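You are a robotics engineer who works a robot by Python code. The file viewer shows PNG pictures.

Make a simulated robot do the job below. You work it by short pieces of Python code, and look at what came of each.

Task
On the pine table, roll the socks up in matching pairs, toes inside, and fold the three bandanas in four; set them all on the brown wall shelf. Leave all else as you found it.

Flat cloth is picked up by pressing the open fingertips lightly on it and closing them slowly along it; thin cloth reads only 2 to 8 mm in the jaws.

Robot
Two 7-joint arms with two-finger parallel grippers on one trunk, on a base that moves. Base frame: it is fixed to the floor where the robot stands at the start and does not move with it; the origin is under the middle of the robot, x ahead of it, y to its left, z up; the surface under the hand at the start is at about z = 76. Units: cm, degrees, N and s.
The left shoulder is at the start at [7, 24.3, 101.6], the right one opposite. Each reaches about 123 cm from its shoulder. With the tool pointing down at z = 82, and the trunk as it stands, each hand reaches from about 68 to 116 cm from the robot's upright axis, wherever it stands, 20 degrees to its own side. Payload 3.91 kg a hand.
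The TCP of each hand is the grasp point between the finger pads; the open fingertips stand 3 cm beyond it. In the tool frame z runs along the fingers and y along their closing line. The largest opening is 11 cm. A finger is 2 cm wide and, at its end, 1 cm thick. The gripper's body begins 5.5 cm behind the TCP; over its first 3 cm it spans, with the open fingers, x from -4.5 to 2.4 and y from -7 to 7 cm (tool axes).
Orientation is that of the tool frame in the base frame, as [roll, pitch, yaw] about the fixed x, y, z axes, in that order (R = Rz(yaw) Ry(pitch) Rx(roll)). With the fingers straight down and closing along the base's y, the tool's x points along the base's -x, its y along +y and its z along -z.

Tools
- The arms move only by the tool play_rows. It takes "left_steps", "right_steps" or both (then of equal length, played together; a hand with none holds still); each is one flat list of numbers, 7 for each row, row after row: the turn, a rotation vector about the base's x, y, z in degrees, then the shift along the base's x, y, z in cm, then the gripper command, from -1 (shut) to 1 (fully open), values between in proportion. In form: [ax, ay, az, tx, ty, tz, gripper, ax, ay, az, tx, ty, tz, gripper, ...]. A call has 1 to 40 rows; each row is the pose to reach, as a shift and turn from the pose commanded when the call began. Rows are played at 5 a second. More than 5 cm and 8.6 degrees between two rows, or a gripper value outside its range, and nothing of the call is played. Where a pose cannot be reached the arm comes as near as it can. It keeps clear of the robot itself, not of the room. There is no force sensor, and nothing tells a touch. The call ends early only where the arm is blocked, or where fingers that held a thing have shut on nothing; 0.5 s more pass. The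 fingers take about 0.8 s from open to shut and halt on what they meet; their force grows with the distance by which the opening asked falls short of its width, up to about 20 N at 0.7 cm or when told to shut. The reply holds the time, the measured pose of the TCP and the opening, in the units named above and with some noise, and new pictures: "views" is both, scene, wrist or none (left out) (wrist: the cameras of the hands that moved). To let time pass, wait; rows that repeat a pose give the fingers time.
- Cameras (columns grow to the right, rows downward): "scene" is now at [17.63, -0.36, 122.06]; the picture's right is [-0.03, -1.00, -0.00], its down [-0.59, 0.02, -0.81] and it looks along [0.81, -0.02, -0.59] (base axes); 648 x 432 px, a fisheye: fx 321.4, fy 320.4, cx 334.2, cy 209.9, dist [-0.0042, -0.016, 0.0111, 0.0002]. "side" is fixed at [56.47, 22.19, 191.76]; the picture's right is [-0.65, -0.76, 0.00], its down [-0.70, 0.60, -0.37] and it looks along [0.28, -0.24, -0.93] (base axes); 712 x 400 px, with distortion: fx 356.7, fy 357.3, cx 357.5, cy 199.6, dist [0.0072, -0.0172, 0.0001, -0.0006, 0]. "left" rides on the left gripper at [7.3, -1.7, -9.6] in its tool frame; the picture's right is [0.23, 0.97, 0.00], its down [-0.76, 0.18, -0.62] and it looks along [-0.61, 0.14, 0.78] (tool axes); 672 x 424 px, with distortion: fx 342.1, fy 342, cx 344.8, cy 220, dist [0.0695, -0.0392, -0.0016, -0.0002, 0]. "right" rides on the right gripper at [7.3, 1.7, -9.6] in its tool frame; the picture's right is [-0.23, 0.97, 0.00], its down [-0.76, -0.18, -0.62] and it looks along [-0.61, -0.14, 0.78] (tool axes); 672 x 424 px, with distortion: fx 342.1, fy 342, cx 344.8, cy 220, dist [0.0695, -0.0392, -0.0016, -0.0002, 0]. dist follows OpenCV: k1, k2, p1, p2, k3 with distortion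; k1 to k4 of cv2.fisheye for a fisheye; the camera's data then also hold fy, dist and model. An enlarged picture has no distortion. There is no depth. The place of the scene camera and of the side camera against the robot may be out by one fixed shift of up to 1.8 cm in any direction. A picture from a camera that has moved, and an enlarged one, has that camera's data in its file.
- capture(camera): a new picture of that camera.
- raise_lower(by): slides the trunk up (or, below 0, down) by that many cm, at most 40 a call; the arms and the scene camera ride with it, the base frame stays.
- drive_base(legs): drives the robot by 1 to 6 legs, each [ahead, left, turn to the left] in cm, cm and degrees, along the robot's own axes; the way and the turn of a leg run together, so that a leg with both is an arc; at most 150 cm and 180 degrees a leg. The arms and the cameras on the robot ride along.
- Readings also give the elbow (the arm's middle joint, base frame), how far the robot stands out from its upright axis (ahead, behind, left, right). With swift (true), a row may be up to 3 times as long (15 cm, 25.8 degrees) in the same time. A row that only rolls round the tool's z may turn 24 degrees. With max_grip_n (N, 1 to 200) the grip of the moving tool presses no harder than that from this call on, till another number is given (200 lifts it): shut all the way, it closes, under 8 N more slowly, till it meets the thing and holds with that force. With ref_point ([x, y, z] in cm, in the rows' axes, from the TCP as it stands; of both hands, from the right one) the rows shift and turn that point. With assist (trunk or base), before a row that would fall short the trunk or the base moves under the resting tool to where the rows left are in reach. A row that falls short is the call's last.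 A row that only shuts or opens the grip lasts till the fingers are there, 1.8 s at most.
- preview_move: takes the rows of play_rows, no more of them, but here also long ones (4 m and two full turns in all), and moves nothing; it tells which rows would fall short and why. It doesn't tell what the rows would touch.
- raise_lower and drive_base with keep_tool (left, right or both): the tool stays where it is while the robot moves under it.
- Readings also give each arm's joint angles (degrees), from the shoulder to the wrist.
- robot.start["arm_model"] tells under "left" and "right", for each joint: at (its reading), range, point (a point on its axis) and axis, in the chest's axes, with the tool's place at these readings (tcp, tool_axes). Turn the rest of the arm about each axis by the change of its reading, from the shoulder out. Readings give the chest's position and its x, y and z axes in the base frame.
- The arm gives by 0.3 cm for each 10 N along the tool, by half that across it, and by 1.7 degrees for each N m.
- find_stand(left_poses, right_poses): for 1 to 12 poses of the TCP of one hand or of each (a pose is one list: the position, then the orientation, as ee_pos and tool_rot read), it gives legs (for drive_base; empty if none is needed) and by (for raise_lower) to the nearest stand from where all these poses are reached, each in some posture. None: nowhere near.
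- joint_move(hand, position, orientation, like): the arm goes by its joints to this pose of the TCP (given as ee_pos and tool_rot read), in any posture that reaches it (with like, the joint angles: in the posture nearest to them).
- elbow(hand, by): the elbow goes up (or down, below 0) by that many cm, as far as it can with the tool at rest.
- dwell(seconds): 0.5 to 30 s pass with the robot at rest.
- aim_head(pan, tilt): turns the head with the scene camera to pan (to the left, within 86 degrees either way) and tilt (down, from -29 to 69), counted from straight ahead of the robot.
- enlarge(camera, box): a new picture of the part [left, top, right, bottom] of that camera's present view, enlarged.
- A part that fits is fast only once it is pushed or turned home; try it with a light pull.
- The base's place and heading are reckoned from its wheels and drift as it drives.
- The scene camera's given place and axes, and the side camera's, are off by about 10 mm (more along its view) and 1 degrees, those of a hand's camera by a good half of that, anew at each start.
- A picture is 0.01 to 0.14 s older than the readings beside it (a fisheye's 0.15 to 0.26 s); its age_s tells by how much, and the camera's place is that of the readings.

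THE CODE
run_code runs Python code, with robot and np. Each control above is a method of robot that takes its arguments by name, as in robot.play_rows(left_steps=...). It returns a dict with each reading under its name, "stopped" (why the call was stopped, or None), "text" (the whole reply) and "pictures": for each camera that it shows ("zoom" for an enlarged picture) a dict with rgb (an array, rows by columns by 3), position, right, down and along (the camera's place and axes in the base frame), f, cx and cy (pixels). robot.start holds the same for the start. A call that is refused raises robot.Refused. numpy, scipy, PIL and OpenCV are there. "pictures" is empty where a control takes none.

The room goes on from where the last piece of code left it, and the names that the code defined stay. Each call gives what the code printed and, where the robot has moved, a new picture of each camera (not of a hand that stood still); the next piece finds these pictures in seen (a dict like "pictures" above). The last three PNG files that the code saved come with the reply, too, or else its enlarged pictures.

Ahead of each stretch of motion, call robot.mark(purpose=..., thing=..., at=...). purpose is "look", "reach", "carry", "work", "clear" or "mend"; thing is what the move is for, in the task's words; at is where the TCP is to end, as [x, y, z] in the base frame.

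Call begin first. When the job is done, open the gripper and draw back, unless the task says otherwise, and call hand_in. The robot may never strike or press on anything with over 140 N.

Request:
begin()

```text
The code runs in /workdir/runs/start0.
time_s: 0.0
left_ee_pos: [80.77, 32.4, 97.87]
left_tool_rot: [179.9, 0.0, 180.0]
left_opening: 11.0
left_joint angles: [102.7, 52.1, -90.2, 96.5, 98.4, -98.5, 44.9]
left_elbow: [42.2, 64.7, 109.5]
right_ee_pos: [79.59, -39.25, 89.41]
right_tool_rot: [-179.9, -0.1, 179.9]
right_opening: 11.0
right_joint angles: [90.6, 58.4, -82.5, 98.6, 91.1, -97.5, 40.4]
right_elbow: [38.5, -68.4, 102.4]
trunk travel left (down, up): [-46.1, 47.9]
robot x, y, heading: [-0.04, -0.02, -0.0]
stands out: [87.0, 27.0, 73.0, 77.0]
chest position: [0.98, -0.04, 101.51]
chest axes: [[1.0, 0.0, -0.0097], [0.0, 1.0, 0.0004], [0.0097, -0.0004, 1.0]]
head pan, tilt: [-1.5, 35.7]
at 0 s; pictures: scene, right, left, side
```

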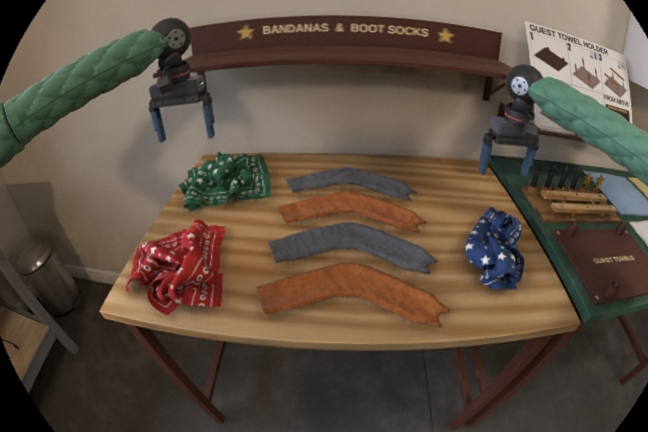

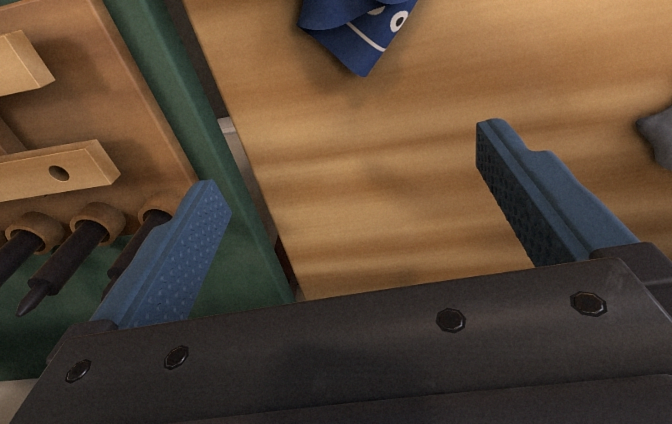

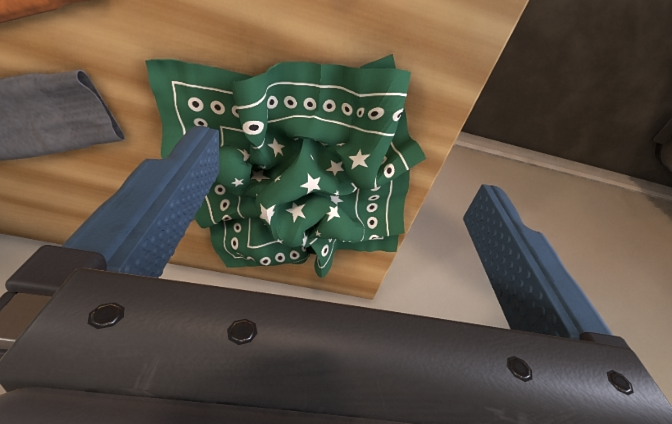

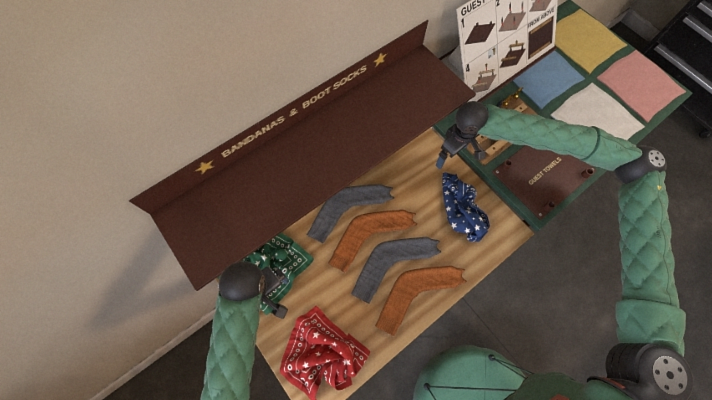

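```python
import numpy as np, cv2, json
from PIL import Image
print(robot.start.keys())
for k,v in robot.start['pictures'].items():
    print(k,{a:(b if a!='rgb' else b.shape) for a,b in v.items()})
print(robot.start['arm_model'])
r=robot.enlarge(camera='scene',box=[80,120,330,340])
print({a:(b if a!='rgb' else b.shape) for a,b in r['pictures']['zoom'].items()})
z1=r['pictures']['zoom']
r=robot.enlarge(camera='scene',box=[240,140,470,340]); z2=r['pictures']['zoom']
r=robot.enlarge(camera='scene',box=[420,140,620,340]); z3=r['pictures']['zoom']
```

```text
dict_keys(['stopped', 'text', 'time_s', 'left_ee_pos', 'left_tool_rot', 'left_opening', 'left_joint angles', 'left_elbow', 'right_ee_pos', 'right_tool_rot', 'right_opening', 'right_joint angles', 'right_elbow', 'trunk travel left (down, up)', 'robot x, y, heading', 'stands out', 'chest position', 'chest axes', 'head pan, tilt', 'pictures', 'arm_model'])
scene {'position': array([ 17.63,  -0.36, 122.06]), 'right': array([-2.700e-02, -9.996e-01, -1.000e-04]), 'down': array([-0.5917,  0.0161, -0.806 ]), 'along': array([ 0.8057, -0.0217, -0.5919]), 'f': 321.4, 'cx': 334.2, 'cy': 209.9, 'fy': 320.4, 'dist': array([-0.0042, -0.016 ,  0.0111,  0.0002]), 'model': 'fisheye', 'age_s': 0.187, 'rgb': (432, 648, 3)}
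right {'position': array([ 72.41, -37.54,  99.01]), 'right': array([ 0.2265,  0.974 , -0.0012]), 'down': array([ 0.763 , -0.1767,  0.6218]), 'along': array([ 0.6054, -0.1417, -0.7832]), 'f': 342.1, 'cx': 344.8, 'cy': 220.0, 'fy': 342.0, 'dist': array([ 0.0695, -0.0392, -0.0016, -0.0002,  0.    ]), 'model': 'radial', 'age_s': 0.111, 'rgb': (424, 672, 3)}
left {'position': array([ 73.58,  30.69, 107.48]), 'right': array([-0.2289,  0.9735,  0.0024]), 'down': array([0.7616, 0.1775, 0.6232]), 'along': array([ 0.6063,  0.1446, -0.7821]), 'f': 342.1, 'cx': 344.8, 'cy': 220.0, 'fy': 342.0, 'dist': array([ 0.0695, -0.0392, -0.0016, -0.0002,  0.    ]), 'model': 'radial', 'age_s': 0.103, 'rgb': (424, 672, 3)}
side {'position': array([ 56.47,  22.19, 191.76]), 'right': array([-0.6499, -0.76  ,  0.    ]), 'down': array([-0.7049,  0.6028, -0.3738]), 'along': array([ 0.2841, -0.243 , -0.9275]), 'f': 356.7, 'cx': 357.5, 'cy': 199.6, 'fy': 357.3, 'dist': array([ 0.0072, -0.0172,  0.0001, -0.0006,  0.    ]), 'model': 'radial', 'age_s': 0.089, 'rgb': (400, 712, 3)}
{'left': {'at': [102.68, 52.14, -90.23, 96.53, 98.44, -98.46, 44.95], 'range': [[-66.0, 170.0], [-23.0, 147.0], [-147.0, 147.0], [2.0, 144.0], [-164.0, 164.0], [-115.0, 115.0], [-172.0, 172.0]], 'point': [[6.01, 15.63, 0.13], [6.01, 24.29, 0.12], [15.71, 37.1, 2.4], [41.18, 64.72, 8.36], [54.83, 56.2, 11.51], [78.48, 32.46, 16.95], [78.59, 32.46, 11.45]], 'axis': [[0.0, -1.0, 0.0004], [-0.229, 0.0004, 0.9734], [-0.5974, -0.7896, -0.1402], [0.226, 0.002, -0.9741], [-0.6966, 0.6994, -0.1601], [-0.7067, -0.7073, -0.0148], [-0.0198, -0.0012, 0.9998]], 'slides': [False, False, False, False, False, False, False], 'tcp': [78.85, 32.48, -2.05], 'tool_axes': [[-0.9998, 0.0006, -0.0198], [0.0006, 1.0, 0.0012], [0.0198, 0.0012, -0.9998]]},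 'right': {'at': [90.59, 58.39, -82.55, 98.62, 91.12, -97.5, 40.4], 'range': [[-66.0, 170.0], [-23.0, 147.0], [-147.0, 147.0], [2.0, 144.0], [-164.0, 164.0], [-115.0, 115.0], [-172.0, 172.0]], 'point': [[6.01, -15.55, 0.14], [6.01, -24.21, 0.14], [14.52, -38.03, 0.32], [37.48, -68.33, 1.27], [51.91, -60.92, 3.68], [77.49, -39.14, 8.54], [77.59, -39.15, 3.04]], 'axis': [[0.0, -1.0, 0.0004], [0.02, -0.0004, -0.9998], [0.5241, -0.8516, 0.0108], [-0.1303, -0.0676, 0.9892], [0.7536, 0.6416, 0.1431], [0.6467, -0.7626, 0.0133], [0.0182, -0.002, -0.9998]], 'slides': [False, False, False, False, False, False, False], 'tcp': [77.84, -39.18, -10.46], 'tool_axes': [[-0.9998, 0.0017, -0.0182], [0.0017, 1.0, -0.0019], [0.0182, -0.002, -0.9998]]}}
{'position': array([ 17.63,  -0.36, 122.06]), 'right': array([-2.700e-02, -9.996e-01, -1.000e-04]), 'down': array([-0.5917,  0.0161, -0.806 ]), 'along': array([ 0.8057, -0.0217, -0.5919]), 'f': 589.6, 'cx': 655.5, 'cy': 266.7, 'age_s': 0.187, 'rgb': (648, 648, 3)}
at 0 s; pictures: 002_zoom.png, 003_zoom.png, 004_zoom.png
```

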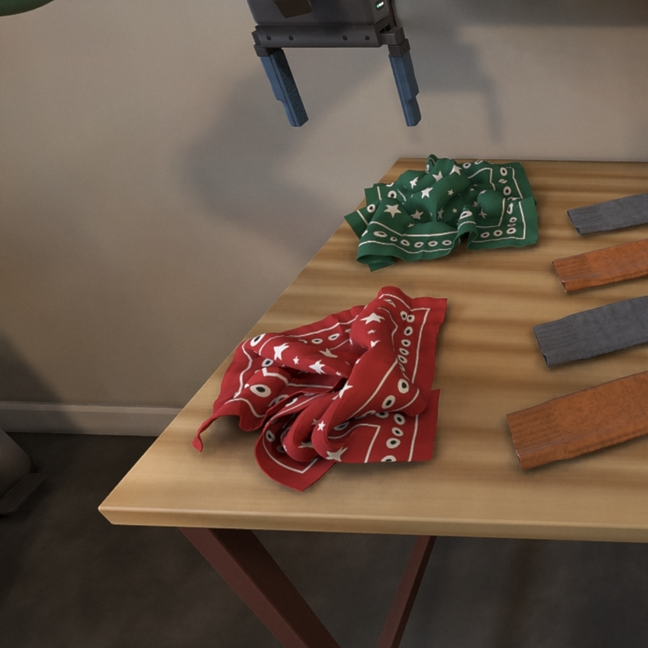

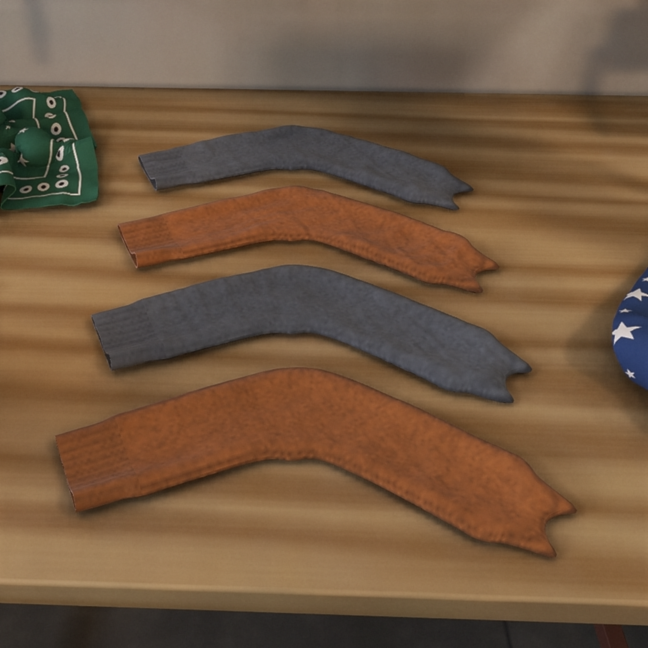

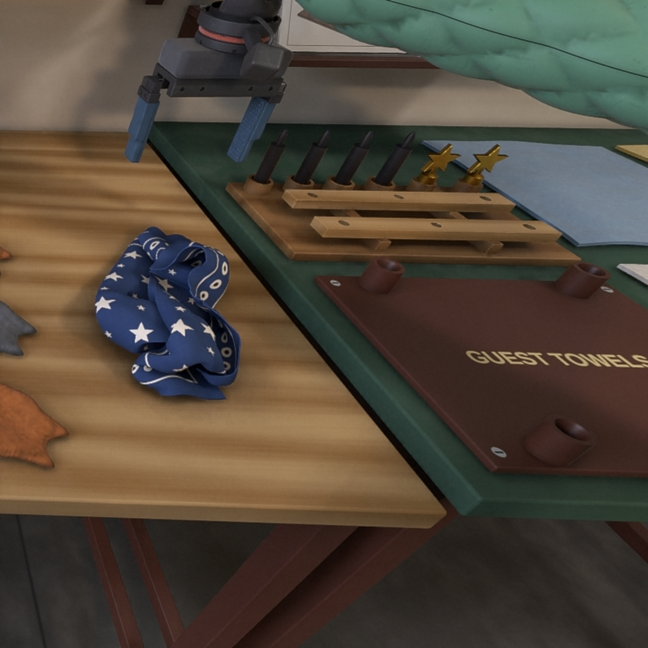

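```python
from scipy.spatial.transform import Rotation as Rot
def ray(c,u,v):
    fy=c.get('fy',c['f'])
    K=np.array([[c['f'],0,c['cx']],[0,fy,c['cy']],[0,0,1.]])
    p=np.array([[[u,v]]],float)
    if c.get('model')=='fisheye':
        q=cv2.fisheye.undistortPoints(p,K,np.array(c['dist'],float))[0,0]
    elif 'dist' in c and c['dist'] is not None:
        q=cv2.undistortPoints(p,K,np.array(c['dist'],float))[0,0]
    else:
        q=np.array([(u-c['cx'])/c['f'],(v-c['cy'])/fy])
    d=q[0]*np.array(c['right'])+q[1]*np.array(c['down'])+np.array(c['along'])
    return np.array(c['position'],float),d/np.linalg.norm(d)
def hit(c,u,v,z=76):
    o,d=ray(c,u,v); return o+d*(z-o[2])/d[2]
def proj(c,P):
    P=np.atleast_2d(np.array(P,float))-np.array(c['position'])
    X=P@np.array(c['right']);Y=P@np.array(c['down']);Z=P@np.array(c['along'])
    fy=c.get('fy',c['f'])
    if c.get('model')=='fisheye':
        r=np.hypot(X,Y)+1e-9;th=np.arctan2(r,Z);k=c['dist']
        td=th*(1+k[0]*th**2+k[1]*th**4+k[2]*th**6+k[3]*th**8)
        x=X/r*td;y=Y/r*td
    else:
        Z=np.where(Z<1e-3,np.nan,Z)
        x=X/Z;y=Y/Z
        if c.get('dist') is not None:
            k=c['dist'];r2=x*x+y*y
            r2=np.where(r2>2.2,np.nan,r2)
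            s=1+k[0]*r2+k[1]*r2**2+k[4]*r2**3
            x,y=x*s+2*k[2]*x*y+k[3]*(r2+2*x*x), y*s+k[2]*(r2+2*y*y)+2*k[3]*x*y
    return np.stack([c['f']*x+c['cx'],fy*y+c['cy']],1)
def tri(obs):
    A=np.zeros((3,3));b=np.zeros(3);rs=[]
    for c,u,v in obs:
        o,d=ray(c,u,v);M=np.eye(3)-np.outer(d,d);A+=M;b+=M@o;rs.append((o,M))
    P=np.linalg.solve(A,b)
    return P,[round(float(np.linalg.norm(M@(P-o))),2) for o,M in rs]
def ortho(c,xr=(35,105),yr=(-55,55),z=76,s=9,name=None,grid=10):
    xs=np.arange(xr[1],xr[0],-1/s);ys=np.arange(yr[1],yr[0],-1/s)
    Y,X=np.meshgrid(ys,xs)
    uv=proj(c,np.stack([X.ravel(),Y.ravel(),np.full(X.size,z)],1))
    uv=np.nan_to_num(uv,nan=-10).astype(np.float32).reshape(X.shape+(2,))
    im=cv2.remap(np.ascontiguousarray(c['rgb']),uv[...,0],uv[...,1],cv2.INTER_CUBIC)
    if grid:
        ov=im.copy()
        for x in range(int(np.ceil(xr[0]/grid))*grid,int(xr[1])+1,grid):
            r=int((xr[1]-x)*s);cv2.line(ov,(0,r),(im.shape[1],r),(0,255,255),1)
        for y in range(int(np.ceil(yr[0]/grid))*grid,int(yr[1])+1,grid):
            r=int((yr[1]-y)*s);cv2.line(ov,(r,0),(r,im.shape[0]),(0,255,255),1)
        im=cv2.addWeighted(im,.7,ov,.3,0)
        for x in range(int(np.ceil(xr[0]/grid))*grid,int(xr[1])+1,grid):
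            r=int((xr[1]-x)*s);cv2.putText(im,str(x),(2,r-2),0,.4,(255,255,255),1)
        for y in range(int(np.ceil(yr[0]/grid))*grid,int(yr[1])+1,grid):
            r=int((yr[1]-y)*s);cv2.putText(im,str(y),(r+2,12),0,.4,(255,255,255),1)
    if name: Image.fromarray(im).save(name)
    return im
S=robot.start['pictures']
ortho(S['scene'],xr=(30,110),yr=(-60,60),name='o_scene.png')
ortho(S['side'],xr=(30,110),yr=(-60,60),name='o_side.png')
r=robot.enlarge(camera='side',box=[110,0,490,310]); z4=r['pictures']['zoom']; Image.fromarray(z4['rgb']).save('zs.png')
print({a:(b if a!='rgb' else b.shape) for a,b in z4.items()})
```

```text
{'position': array([ 56.47,  22.19, 191.76]), 'right': array([-0.6499, -0.76  ,  0.    ]), 'down': array([-0.7049,  0.6028, -0.3738]), 'along': array([ 0.2841, -0.243 , -0.9275]), 'f': 456.9, 'cx': 430.1, 'cy': 256.3, 'age_s': 0.089, 'rgb': (398, 712, 3)}
at 0 s; pictures: o_scene.png, o_side.png, zs.png
```

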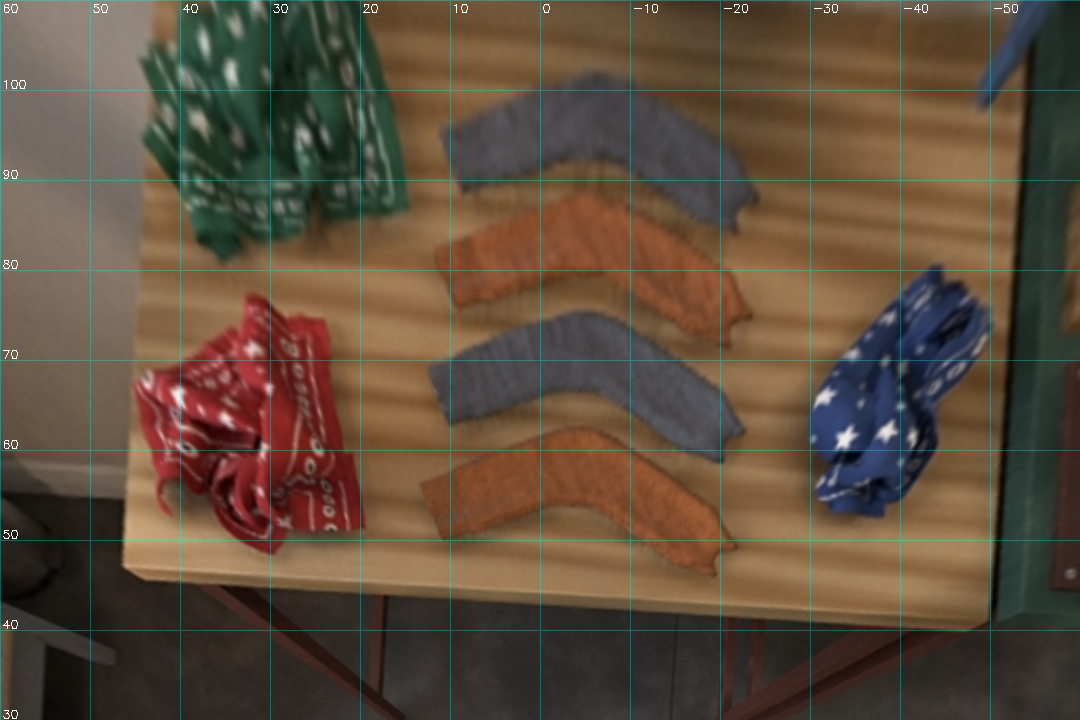

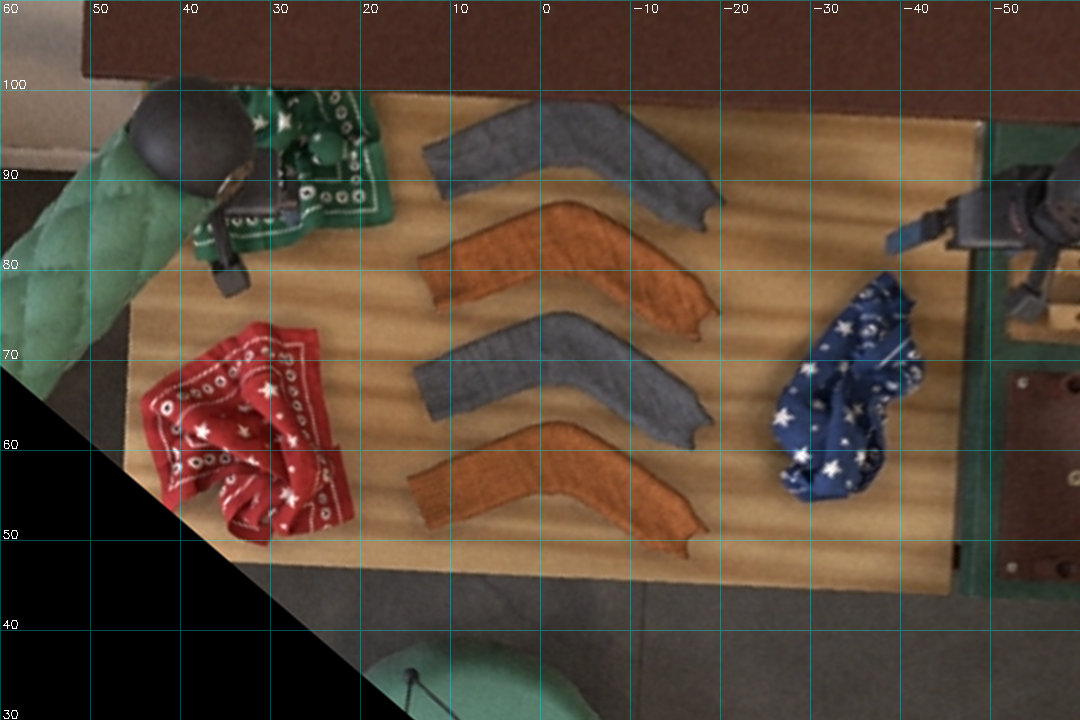

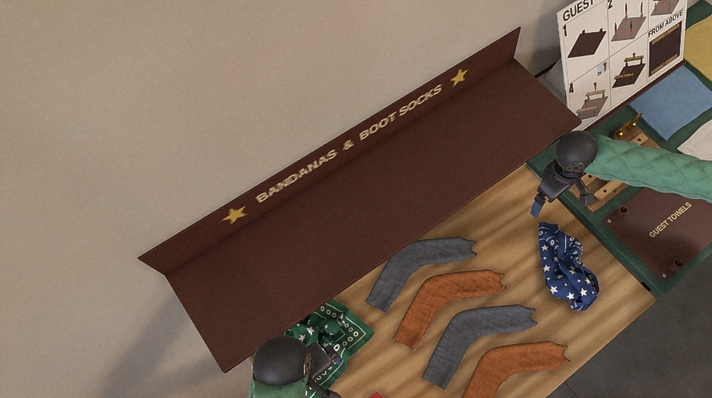

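```python
def up(c,name,box=None,k=2):
    im=c['rgb']
    if box: im=im[box[1]:box[3],box[0]:box[2]]
    im=cv2.resize(im,None,fx=k,fy=k,interpolation=cv2.INTER_CUBIC)
    Image.fromarray(im).save(name)
up(S['scene'],'a.png');up(S['side'],'b.png');up(S['left'],'c.png')
```

```text
at 0 s; pictures: a.png, b.png, c.png
```

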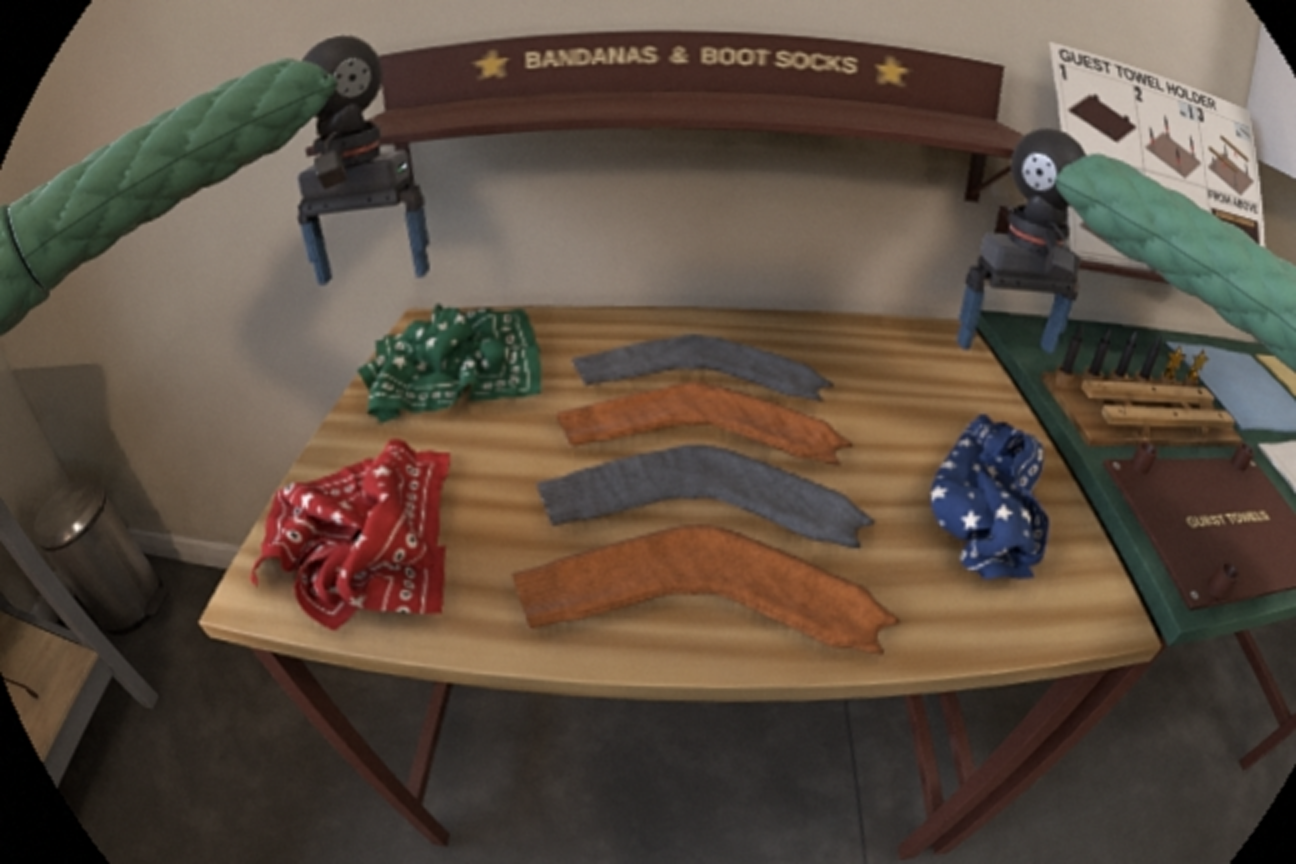

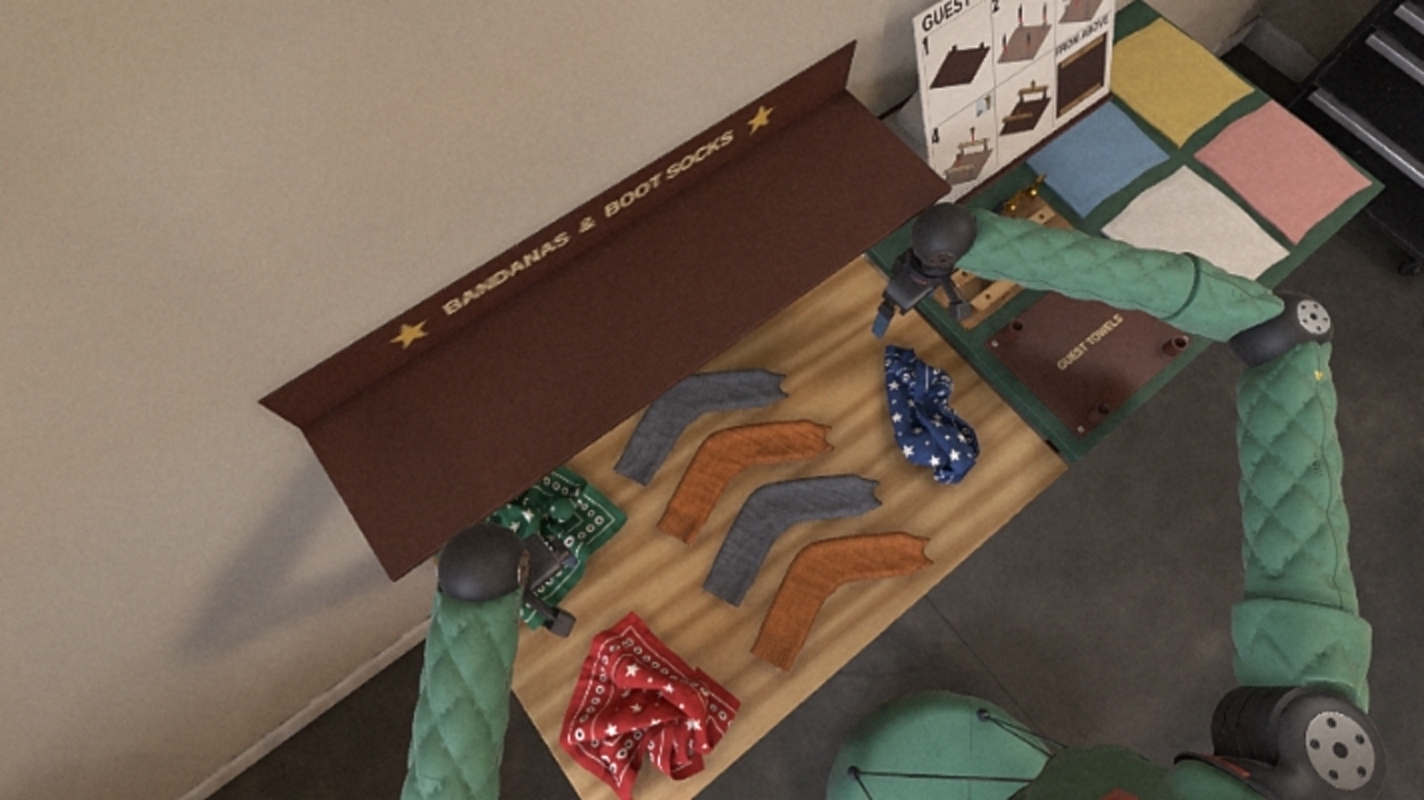

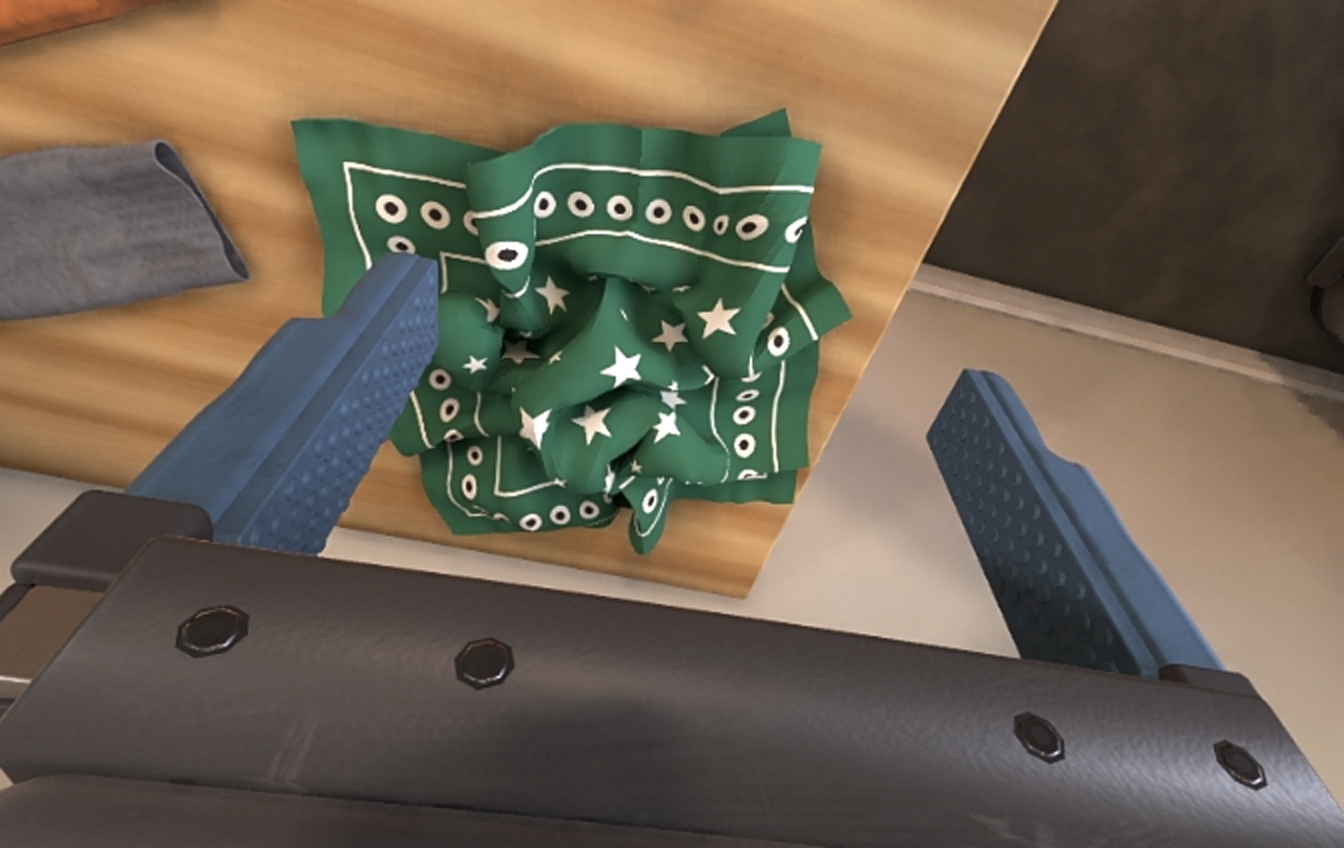

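```python
from scipy.optimize import least_squares
def adj(c,p):
    d=dict(c)
    R0=np.stack([c['right'],c['down'],c['along']],1)
    R=R0@Rot.from_rotvec(np.radians(p[3:6])).as_matrix()
    d['position']=np.array(c['position'])+R0@np.array(p[:3])
    d['right'],d['down'],d['along']=R[:,0],R[:,1],R[:,2]
    return d
h=lambda U,V:(U/2-.25,V/2-.25)
F={ # name:(height above table, obs)
'o1cf':(.3,dict(scene=h(514,575),side=h(752,652))),'o1cn':(.3,dict(scene=h(530,627),side=h(790,671))),
'o1tf':(.3,dict(scene=h(900,621),side=h(929,539))),'o1tn':(.3,dict(scene=h(882,653),side=h(934,563))),
'g1cf':(.3,dict(scene=h(538,487),side=h(703,587))),'g1cn':(.3,dict(scene=h(553,524),side=h(738,606))),
'g1tf':(.3,dict(scene=h(874,521),side=h(880,481))),'g1tn':(.3,dict(scene=h(859,547),side=h(881,503))),
'o2cf':(.3,dict(scene=h(557,414),side=h(657,527))),'o2cn':(.3,dict(scene=h(572,445),side=h(687,545))),
'o2tf':(.3,dict(scene=h(852,442),side=h(831,427))),'o2tn':(.3,dict(scene=h(838,463),side=h(832,449))),
'g2cf':(.3,dict(scene=h(572,360),side=h(614,469),left=h(248,278))),'g2cn':(.3,dict(scene=h(586,385),side=h(645,486),left=h(160,143))),
'g2tf':(.3,dict(scene=h(833,384),side=h(785,375))),'g2tn':(.3,dict(scene=h(821,399),side=h(788,396),right=(636,123))),
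'tNR':(0,dict(scene=h(1163,646),side=h(1068,467))),'tFL':(0,dict(scene=h(408,309),left=h(747,598))),
'gc':(.2,dict(scene=h(541,393),side=h(627,516),left=h(291,122))),
'rc':(.2,dict(scene=h(443,611),side=h(741,701))),'rc2':(.2,dict(scene=h(450,454),side=h(634,612))),
}
K=[('scene',[80.77,38.4,94.87],h(323,281)),('scene',[80.77,26.4,94.87],h(422,274)),('scene',[79.59,-33.25,86.41],h(965,346)),('scene',[79.59,-45.25,86.41],h(1049,350)),('side',[79.59,-33.25,86.41],h(878,334)),
('left',[79.77,26.9,94.87],h(416,252)),('left',[81.77,26.9,94.87],h(438,262))][:5]
cams=['scene','side','left','right'];names=list(F)
def res(x):
    C={k:adj(S[k],x[6*i:6*i+6]) for i,k in enumerate(cams)}
    zt=x[24];r=[]
    for j,n in enumerate(names):
        P=[x[25+2*j],x[26+2*j],zt+F[n][0]]
        for k,uv in F[n][1].items(): r+=list((proj(C[k],P)[0]-uv)/(1 if k in('scene','side') else 2))
    for k,P,uv in K: r+=list((proj(C[k],P)[0]-uv)/1.2)
    for i,k in enumerate(cams):
        s=1 if i<2 else .5
        r+=list(x[6*i:6*i+3]/(1.2*s))+list(x[6*i+3:6*i+6]/(.8*s))
    r.append((zt-76)/1.)
    return np.array(r)
x0=np.zeros(25+2*len(names));x0[24]=76
for j,n in enumerate(names): x0[25+2*j:27+2*j]=hit(S['scene'],*F[n][1]['scene'])[:2]
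sol=least_squares(res,x0);x=sol.x
print(sol.cost,x[:24].reshape(4,6).round(2),x[24])
for j,n in enumerate(names):print(n,x[25+2*j:27+2*j].round(1))
CAL={k:x[6*i:6*i+6].copy() for i,k in enumerate(cams)}
C={k:adj(S[k],CAL[k]) for k in cams}
print('shelf front right',tri([(C['scene'],*h(1019,135)),(C['side'],*h(950,188))]))
print('shelf back right',tri([(C['scene'],*h(998,120)),(C['side'],*h(846,90))]))
print('shelf top right',tri([(C['scene'],*h(1004,66)),(C['side'],*h(856,41))]))
print('star L',tri([(C['scene'],*h(490,66)),(C['side'],*h(409,334))]))
print('star R',tri([(C['scene'],*h(892,71)),(C['side'],*h(761,119))]))
print('shelf back left',tri([(C['scene'],*h(385,111)),(C['side'],*h(302,428))]))
```

```text
25.218999138938347 [[-1.24  0.24  3.76 -0.05 -0.86 -0.56]
 [-0.09 -0.11 -0.28  0.09  0.09  0.09]
 [-0.24  0.36  0.4  -0.13 -0.11  0.07]
 [ 0.9  -1.4  -1.15  0.32  0.35 -0.17]] 75.49542673458576
o1cf [56.9 14.4]
o1cn [51.1 12.1]
o1tf [ 50.9 -19.1]
o1tn [ 47.8 -16.8]
g1cf [68.9 13.9]
g1cn [63.4 11.6]
g1tf [ 63.1 -19.7]
g1tn [ 60.  -17.4]
o2cf [81.4 13.5]
o2cn [75.8 11.2]
o2tf [ 75.5 -20.3]
o2tn [ 72.2 -17.8]
g2cf [93.8 13.1]
g2cn [88.  10.6]
g2tf [ 87.7 -20.8]
g2tn [ 84.8 -18.7]
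tNR [ 43.8 -46.2]
tFL [112.5  43.7]
gc [85.9 16. ]
rc [52.6 20.2]
rc2 [73.7 24.7]
shelf front right (array([ 84.51738106, -40.46282991, 111.91677609]), [2.91, 2.91])
shelf back right (array([107.49691434, -47.51491907, 109.16590531]), [0.2, 0.2])
shelf top right (array([107.91878694, -47.72248289, 117.52323503]), [0.35, 0.35])
star L (array([111.60094702,  24.54558143, 113.7221088 ]), [0.11, 0.11])
star R (array([108.51111872, -30.59225844, 113.9388472 ]), [0.28, 0.28])
shelf back left (array([112.35544636,  41.54191041, 108.93947701]), [0.08, 0.08])
at 0 s; pictures: none, as the robot has not moved
```

```python
import time
F['g2tn'][1].pop('right');F['g2tf'][1]['right']=(636,123)
sol=least_squares(res,x0);x=sol.x
print(sol.cost,x[:24].reshape(4,6).round(2),x[24])
PT={n:x[25+2*j:27+2*j].copy() for j,n in enumerate(names)}
print({k:v.round(1).tolist() for k,v in PT.items()})
CAL={k:x[6*i:6*i+6].copy() for i,k in enumerate(cams)}
C={k:adj(S[k],CAL[k]) for k in cams}
for nm,uv in dict(FR=h(950,188),FL=h(393,581),BL=h(302,428),BR=h(846,90)).items(): print(nm,hit(C['side'],*uv,109).round(1))
AM=robot.start['arm_model']
def fk(hand,q,st,all=False):
    m=AM[hand];R=np.eye(3);t=np.zeros(3);pts=[]
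    for i in range(7):
        a=np.array(m['axis'][i]);a=a/np.linalg.norm(a);p=np.array(m['point'][i])
        pts.append(R@p+t)
        Ri=Rot.from_rotvec(a*np.radians(q[i]-m['at'][i])).as_matrix()
        t=t+R@(p-Ri@p);R=R@Ri
    P=R@np.array(m['tcp'])+t;T=R@np.array(m['tool_axes']).T
    A=np.array(st['chest axes']).T;c=np.array(st['chest position'])
    if all: return A@P+c,A@T,[A@p+c for p in pts]
    return A@P+c,A@T
st=robot.start
for hd in('left','right'):
    P,T,pts=fk(hd,st[hd+'_joint angles'],st,True);print(P.round(2),Rot.from_matrix(T).as_euler('xyz',degrees=True).round(1),np.round(pts,1).tolist())
t0=time.time()
for xx in (50,55,60,65):
    r=robot.find_stand(left_poses=[[xx,9,79,180,0,180]],right_poses=[[xx,-14,79,180,0,180]]);print(xx,r['text'])
print(time.time()-t0)
```

```text
15.050815107784155 [[-1.36  0.09  3.71 -0.18 -0.85 -0.51]
 [-0.02 -0.09  0.44 -0.18  0.26  0.03]
 [-0.4  -0.06  0.01 -0.   -0.19  0.1 ]
 [ 0.13  0.35 -0.01 -0.06  0.03  0.06]] 76.10671444837972
{'o1cf': [56.4, 14.3], 'o1cn': [50.7, 12.0], 'o1tf': [50.5, -18.8], 'o1tn': [47.4, -16.5], 'g1cf': [68.3, 13.8], 'g1cn': [62.8, 11.6], 'g1tf': [62.5, -19.4], 'g1tn': [59.4, -17.0], 'o2cf': [80.6, 13.4], 'o2cn': [75.1, 11.2], 'o2tf': [74.8, -19.9], 'o2tn': [71.5, -17.5], 'g2cf': [92.8, 13.0], 'g2cn': [87.1, 10.6], 'g2tf': [86.7, -20.4], 'g2tn': [83.5, -18.1], 'tNR': [43.5, -45.5], 'tFL': [111.1, 43.1], 'gc': [85.1, 15.9], 'rc': [52.2, 20.1], 'rc2': [73.0, 24.5]}
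FR [ 84.3 -45.8 109. ]
FL [ 88.4  42.2 109. ]
BL [111.4  41.1 109. ]
BR [106.6 -47.2 109. ]
[79.83 32.42 98.77] [179.9   0.6 179.9] [[7.0, 15.6, 101.6], [7.0, 24.2, 101.6], [16.7, 37.1, 103.8], [42.3, 64.7, 109.5], [55.9, 56.1, 112.5], [79.6, 32.4, 117.8], [79.7, 32.4, 112.3]]
[ 78.74 -39.24  90.34] [-179.9    0.6  179.9] [[7.0, -15.6, 101.6], [7.0, -24.3, 101.6], [15.5, -38.1, 101.7], [38.5, -68.4, 102.4], [52.9, -61.0, 104.7], [78.6, -39.2, 109.3], [78.6, -39.2, 103.8]]
50 legs: []
by: 0.0
55 legs: []
by: 0.0
60 legs: []
by: 0.0
65 legs: []
by: 0.0
0.6144890785217285
at 0 s; pictures: scene, side
```

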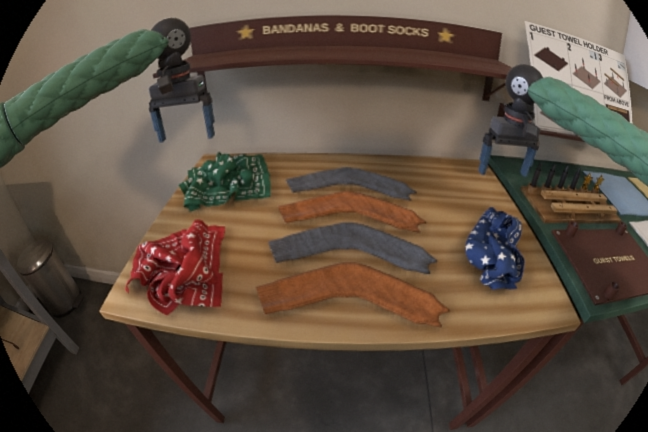

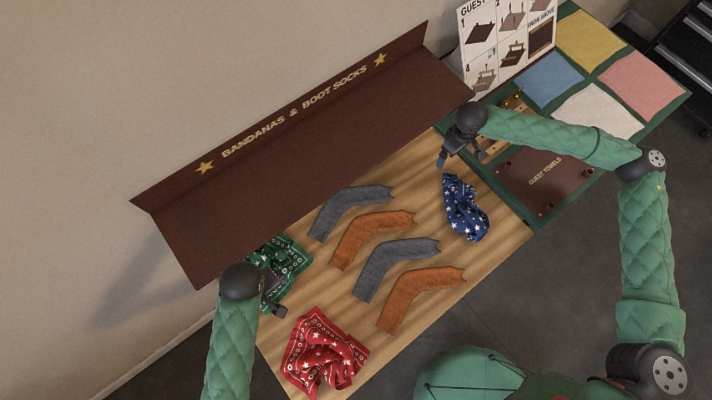

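```python
def Rdown(yaw=0,tilt=0,lean=0):
    # tool down, closing along y; yaw about z; tilt>0: fingers point forward (tool -x side); lean about the horizontal forward axis
    R0=np.array([[-1,0,0],[0,1,0],[0,0,-1.]])
    return Rot.from_euler('z',yaw,degrees=True).as_matrix()@Rot.from_euler('x',lean,degrees=True).as_matrix()@Rot.from_euler('y',-tilt,degrees=True).as_matrix()@R0
def chest(bx=0,by=0,dz=0):
    return {'chest axes':robot.start['chest axes'],'chest position':np.array(robot.start['chest position'])+[bx+.95,by,dz-.85]}
def ik(hand,P,R,stc,q0=None,fix=None,w=.02):
    m=AM[hand];q0=np.array(m['at'] if q0 is None else q0,float);rg=np.array(m['range'])
    def f(q):
        p,T=fk(hand,q,stc);r=list(p-P)+list(np.degrees(Rot.from_matrix(T@R.T).as_rotvec()))+list(w*(q-q0)/5)
        if fix:
            r+=[(q[i]-v) for i,v in fix.items()]
        return r
    s=least_squares(f,np.clip(q0,rg[:,0]+.6,rg[:,1]-.6),bounds=(rg[:,0]+.5,rg[:,1]-.5))
    return s.x,np.linalg.norm(s.fun[:6])
for bx,dz in((0,0),(0,20),(-10,20),(0,35),(-10,10)):
    print('stand',bx,dz)
    for P,R in(([50,-14,79],Rdown(-30)),([65,-14,79],Rdown(-30)),([90,-14,79],Rdown(-30)),([50,-35,79],Rdown(0)),([98,-20,113],Rdown(0)),([62,0,135],Rdown(0))):
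        q,e=ik('right',np.array(P),R,chest(bx,0,dz));print(P,q.round(0),round(e,1),fk('right',q,chest(bx,0,dz),True)[2][3].round(0))
def rowsto(hand,P,R,g=1):
    p0=np.array(st[hand+'_ee_pos']);R0=Rot.from_euler('xyz',st[hand+'_tool_rot'],degrees=True).as_matrix()
    return list(np.degrees(Rot.from_matrix(R@R0.T).as_rotvec()))+list(np.array(P)-p0)+[g]
r=robot.preview_move(left_steps=rowsto('left',[54,9,79],Rdown(15)),right_steps=rowsto('right',[51,-14,79],Rdown(-30)));print(r['text'],r.keys())
```

```text
stand 0 0
[50, -14, 79] [ 82.  51. -85. 139.  85. -93. 118.] 0.0 [ 45. -64.  96.]
[65, -14, 79] [ 83.  46. -85. 121.  86. -92. 104.] 0.0 [ 48. -61.  96.]
[90, -14, 79] [ 85.  32. -85.  83.  86. -92.  81.] 0.0 [ 55. -50.  97.]
[50, -35, 79] [ 84.  79. -87. 139.  87. -89.  60.] 0.0 [ 22. -77.  99.]
[98, -20, 113] [ 105.   24.  -81.   56.   94. -110.   34.] 0.0 [ 57. -43. 115.]
[62, 0, 135] [ 126.   24.  -78.   89.  125. -114.   77.] 0.0 [ 49. -43. 131.]
stand 0 20
[50, -14, 79] [ 60.  50. -89. 132.  62. -87. 113.] 0.0 [ 41. -63. 102.]
[65, -14, 79] [ 67.  45. -88. 115.  69. -84. 101.] 0.0 [ 46. -60. 105.]
[90, -14, 79] [ 73.  30. -88.  78.  77. -81.  78.] 0.0 [ 55. -48. 107.]
[50, -35, 79] [ 68.  74. -97. 132.  66. -74.  62.] 0.0 [ 25. -75. 113.]
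[98, -20, 113] [ 94.  29. -84.  67.  90. -99.  38.] 0.0 [ 57. -47. 124.]
[62, 0, 135] [ 112.   29.  -79.  107.  116. -105.   83.] 0.0 [ 53. -47. 140.]
stand -10 20
[50, -14, 79] [ 65.  47. -88. 121.  67. -85. 105.] 0.0 [ 34. -61. 104.]
[65, -14, 79] [ 70.  40. -88. 102.  73. -82.  93.] 0.0 [ 39. -56. 106.]
[90, -14, 79] [ 75.  21. -88.  56.  81. -79.  66.] 0.0 [ 48. -40. 108.]
[50, -35, 79] [ 70.  68. -94. 121.  71. -75.  56.] 0.0 [ 20. -73. 112.]
[98, -20, 113] [ 95.  16. -85.  38.  88. -97.  22.] 0.0 [ 51. -35. 126.]
[62, 0, 135] [ 109.   26.  -79.   94.  109. -107.   74.] 0.0 [ 45. -44. 138.]
stand 0 35
[50, -14, 79] [ 49.  47. -91. 121.  49. -79. 109.] 0.0 [ 38. -61. 109.]
[65, -14, 79] [ 56.  41. -90. 105.  59. -76.  98.] 0.0 [ 44. -57. 112.]
[90, -14, 79] [ 65.  26. -90.  67.  73. -72.  74.] 0.0 [ 54. -44. 115.]
[50, -35, 79] [  56.   68. -100.  121.   55.  -64.   63.] 0.0 [ 28. -73. 122.]
[98, -20, 113] [ 86.  30. -86.  68.  86. -90.  38.] 0.0 [ 57. -48. 132.]
[62, 0, 135] [101.  31. -81. 115. 105. -99.  86.] 0.0 [ 55. -49. 146.]
stand -10 10
[50, -14, 79] [ 73.  48. -87. 125.  76. -89. 107.] 0.0 [ 35. -62. 100.]
[65, -14, 79] [ 77.  41. -87. 105.  79. -87.  94.] 0.0 [ 40. -57. 101.]
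[90, -14, 79] [ 81.  23. -87.  61.  83. -85.  68.] 0.0 [ 49. -42. 103.]
[50, -35, 79] [ 77.  70. -90. 125.  79. -82.  56.] 0.0 [ 19. -74. 106.]
[98, -20, 113] [ 101.   12.  -85.   30.   89. -103.   18.] 0.0 [ 51. -32. 121.]
[62, 0, 135] [ 115.   23.  -77.   86.  113. -113.   71.] 0.0 [ 44. -42. 133.]
every row is in reach dict_keys(['stopped', 'text', 'every row is in reach', 'pictures'])
at 0 s; pictures: scene, side
```

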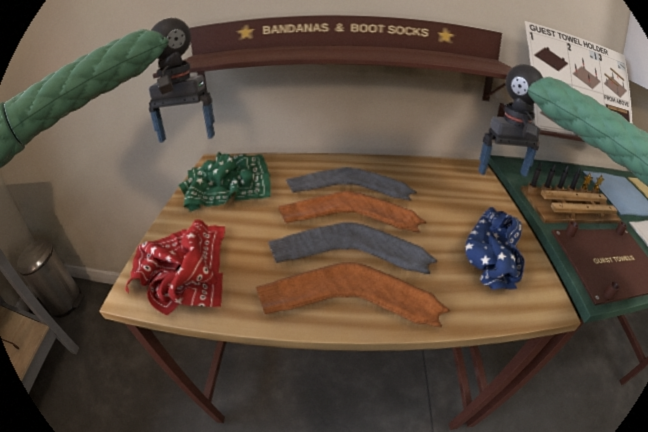

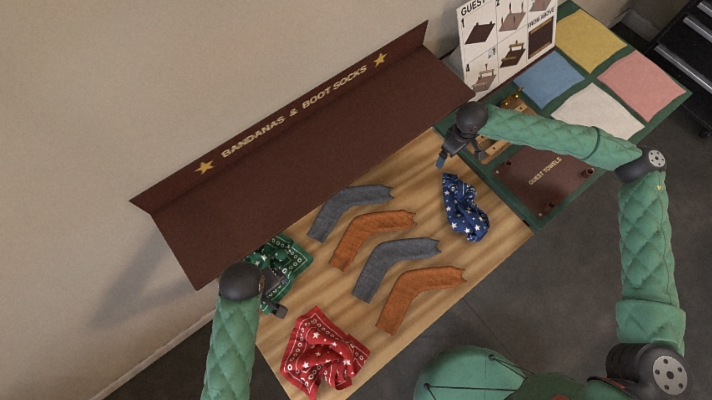

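```python
r=robot.enlarge(camera='scene',box=[135,10,245,150])
r=robot.enlarge(camera='scene',box=[465,55,570,185])
r=robot.enlarge(camera='left',box=[20,40,180,180])
```

```text
at 0 s; pictures: 013_zoom.png, 014_zoom.png, 015_zoom.png
```

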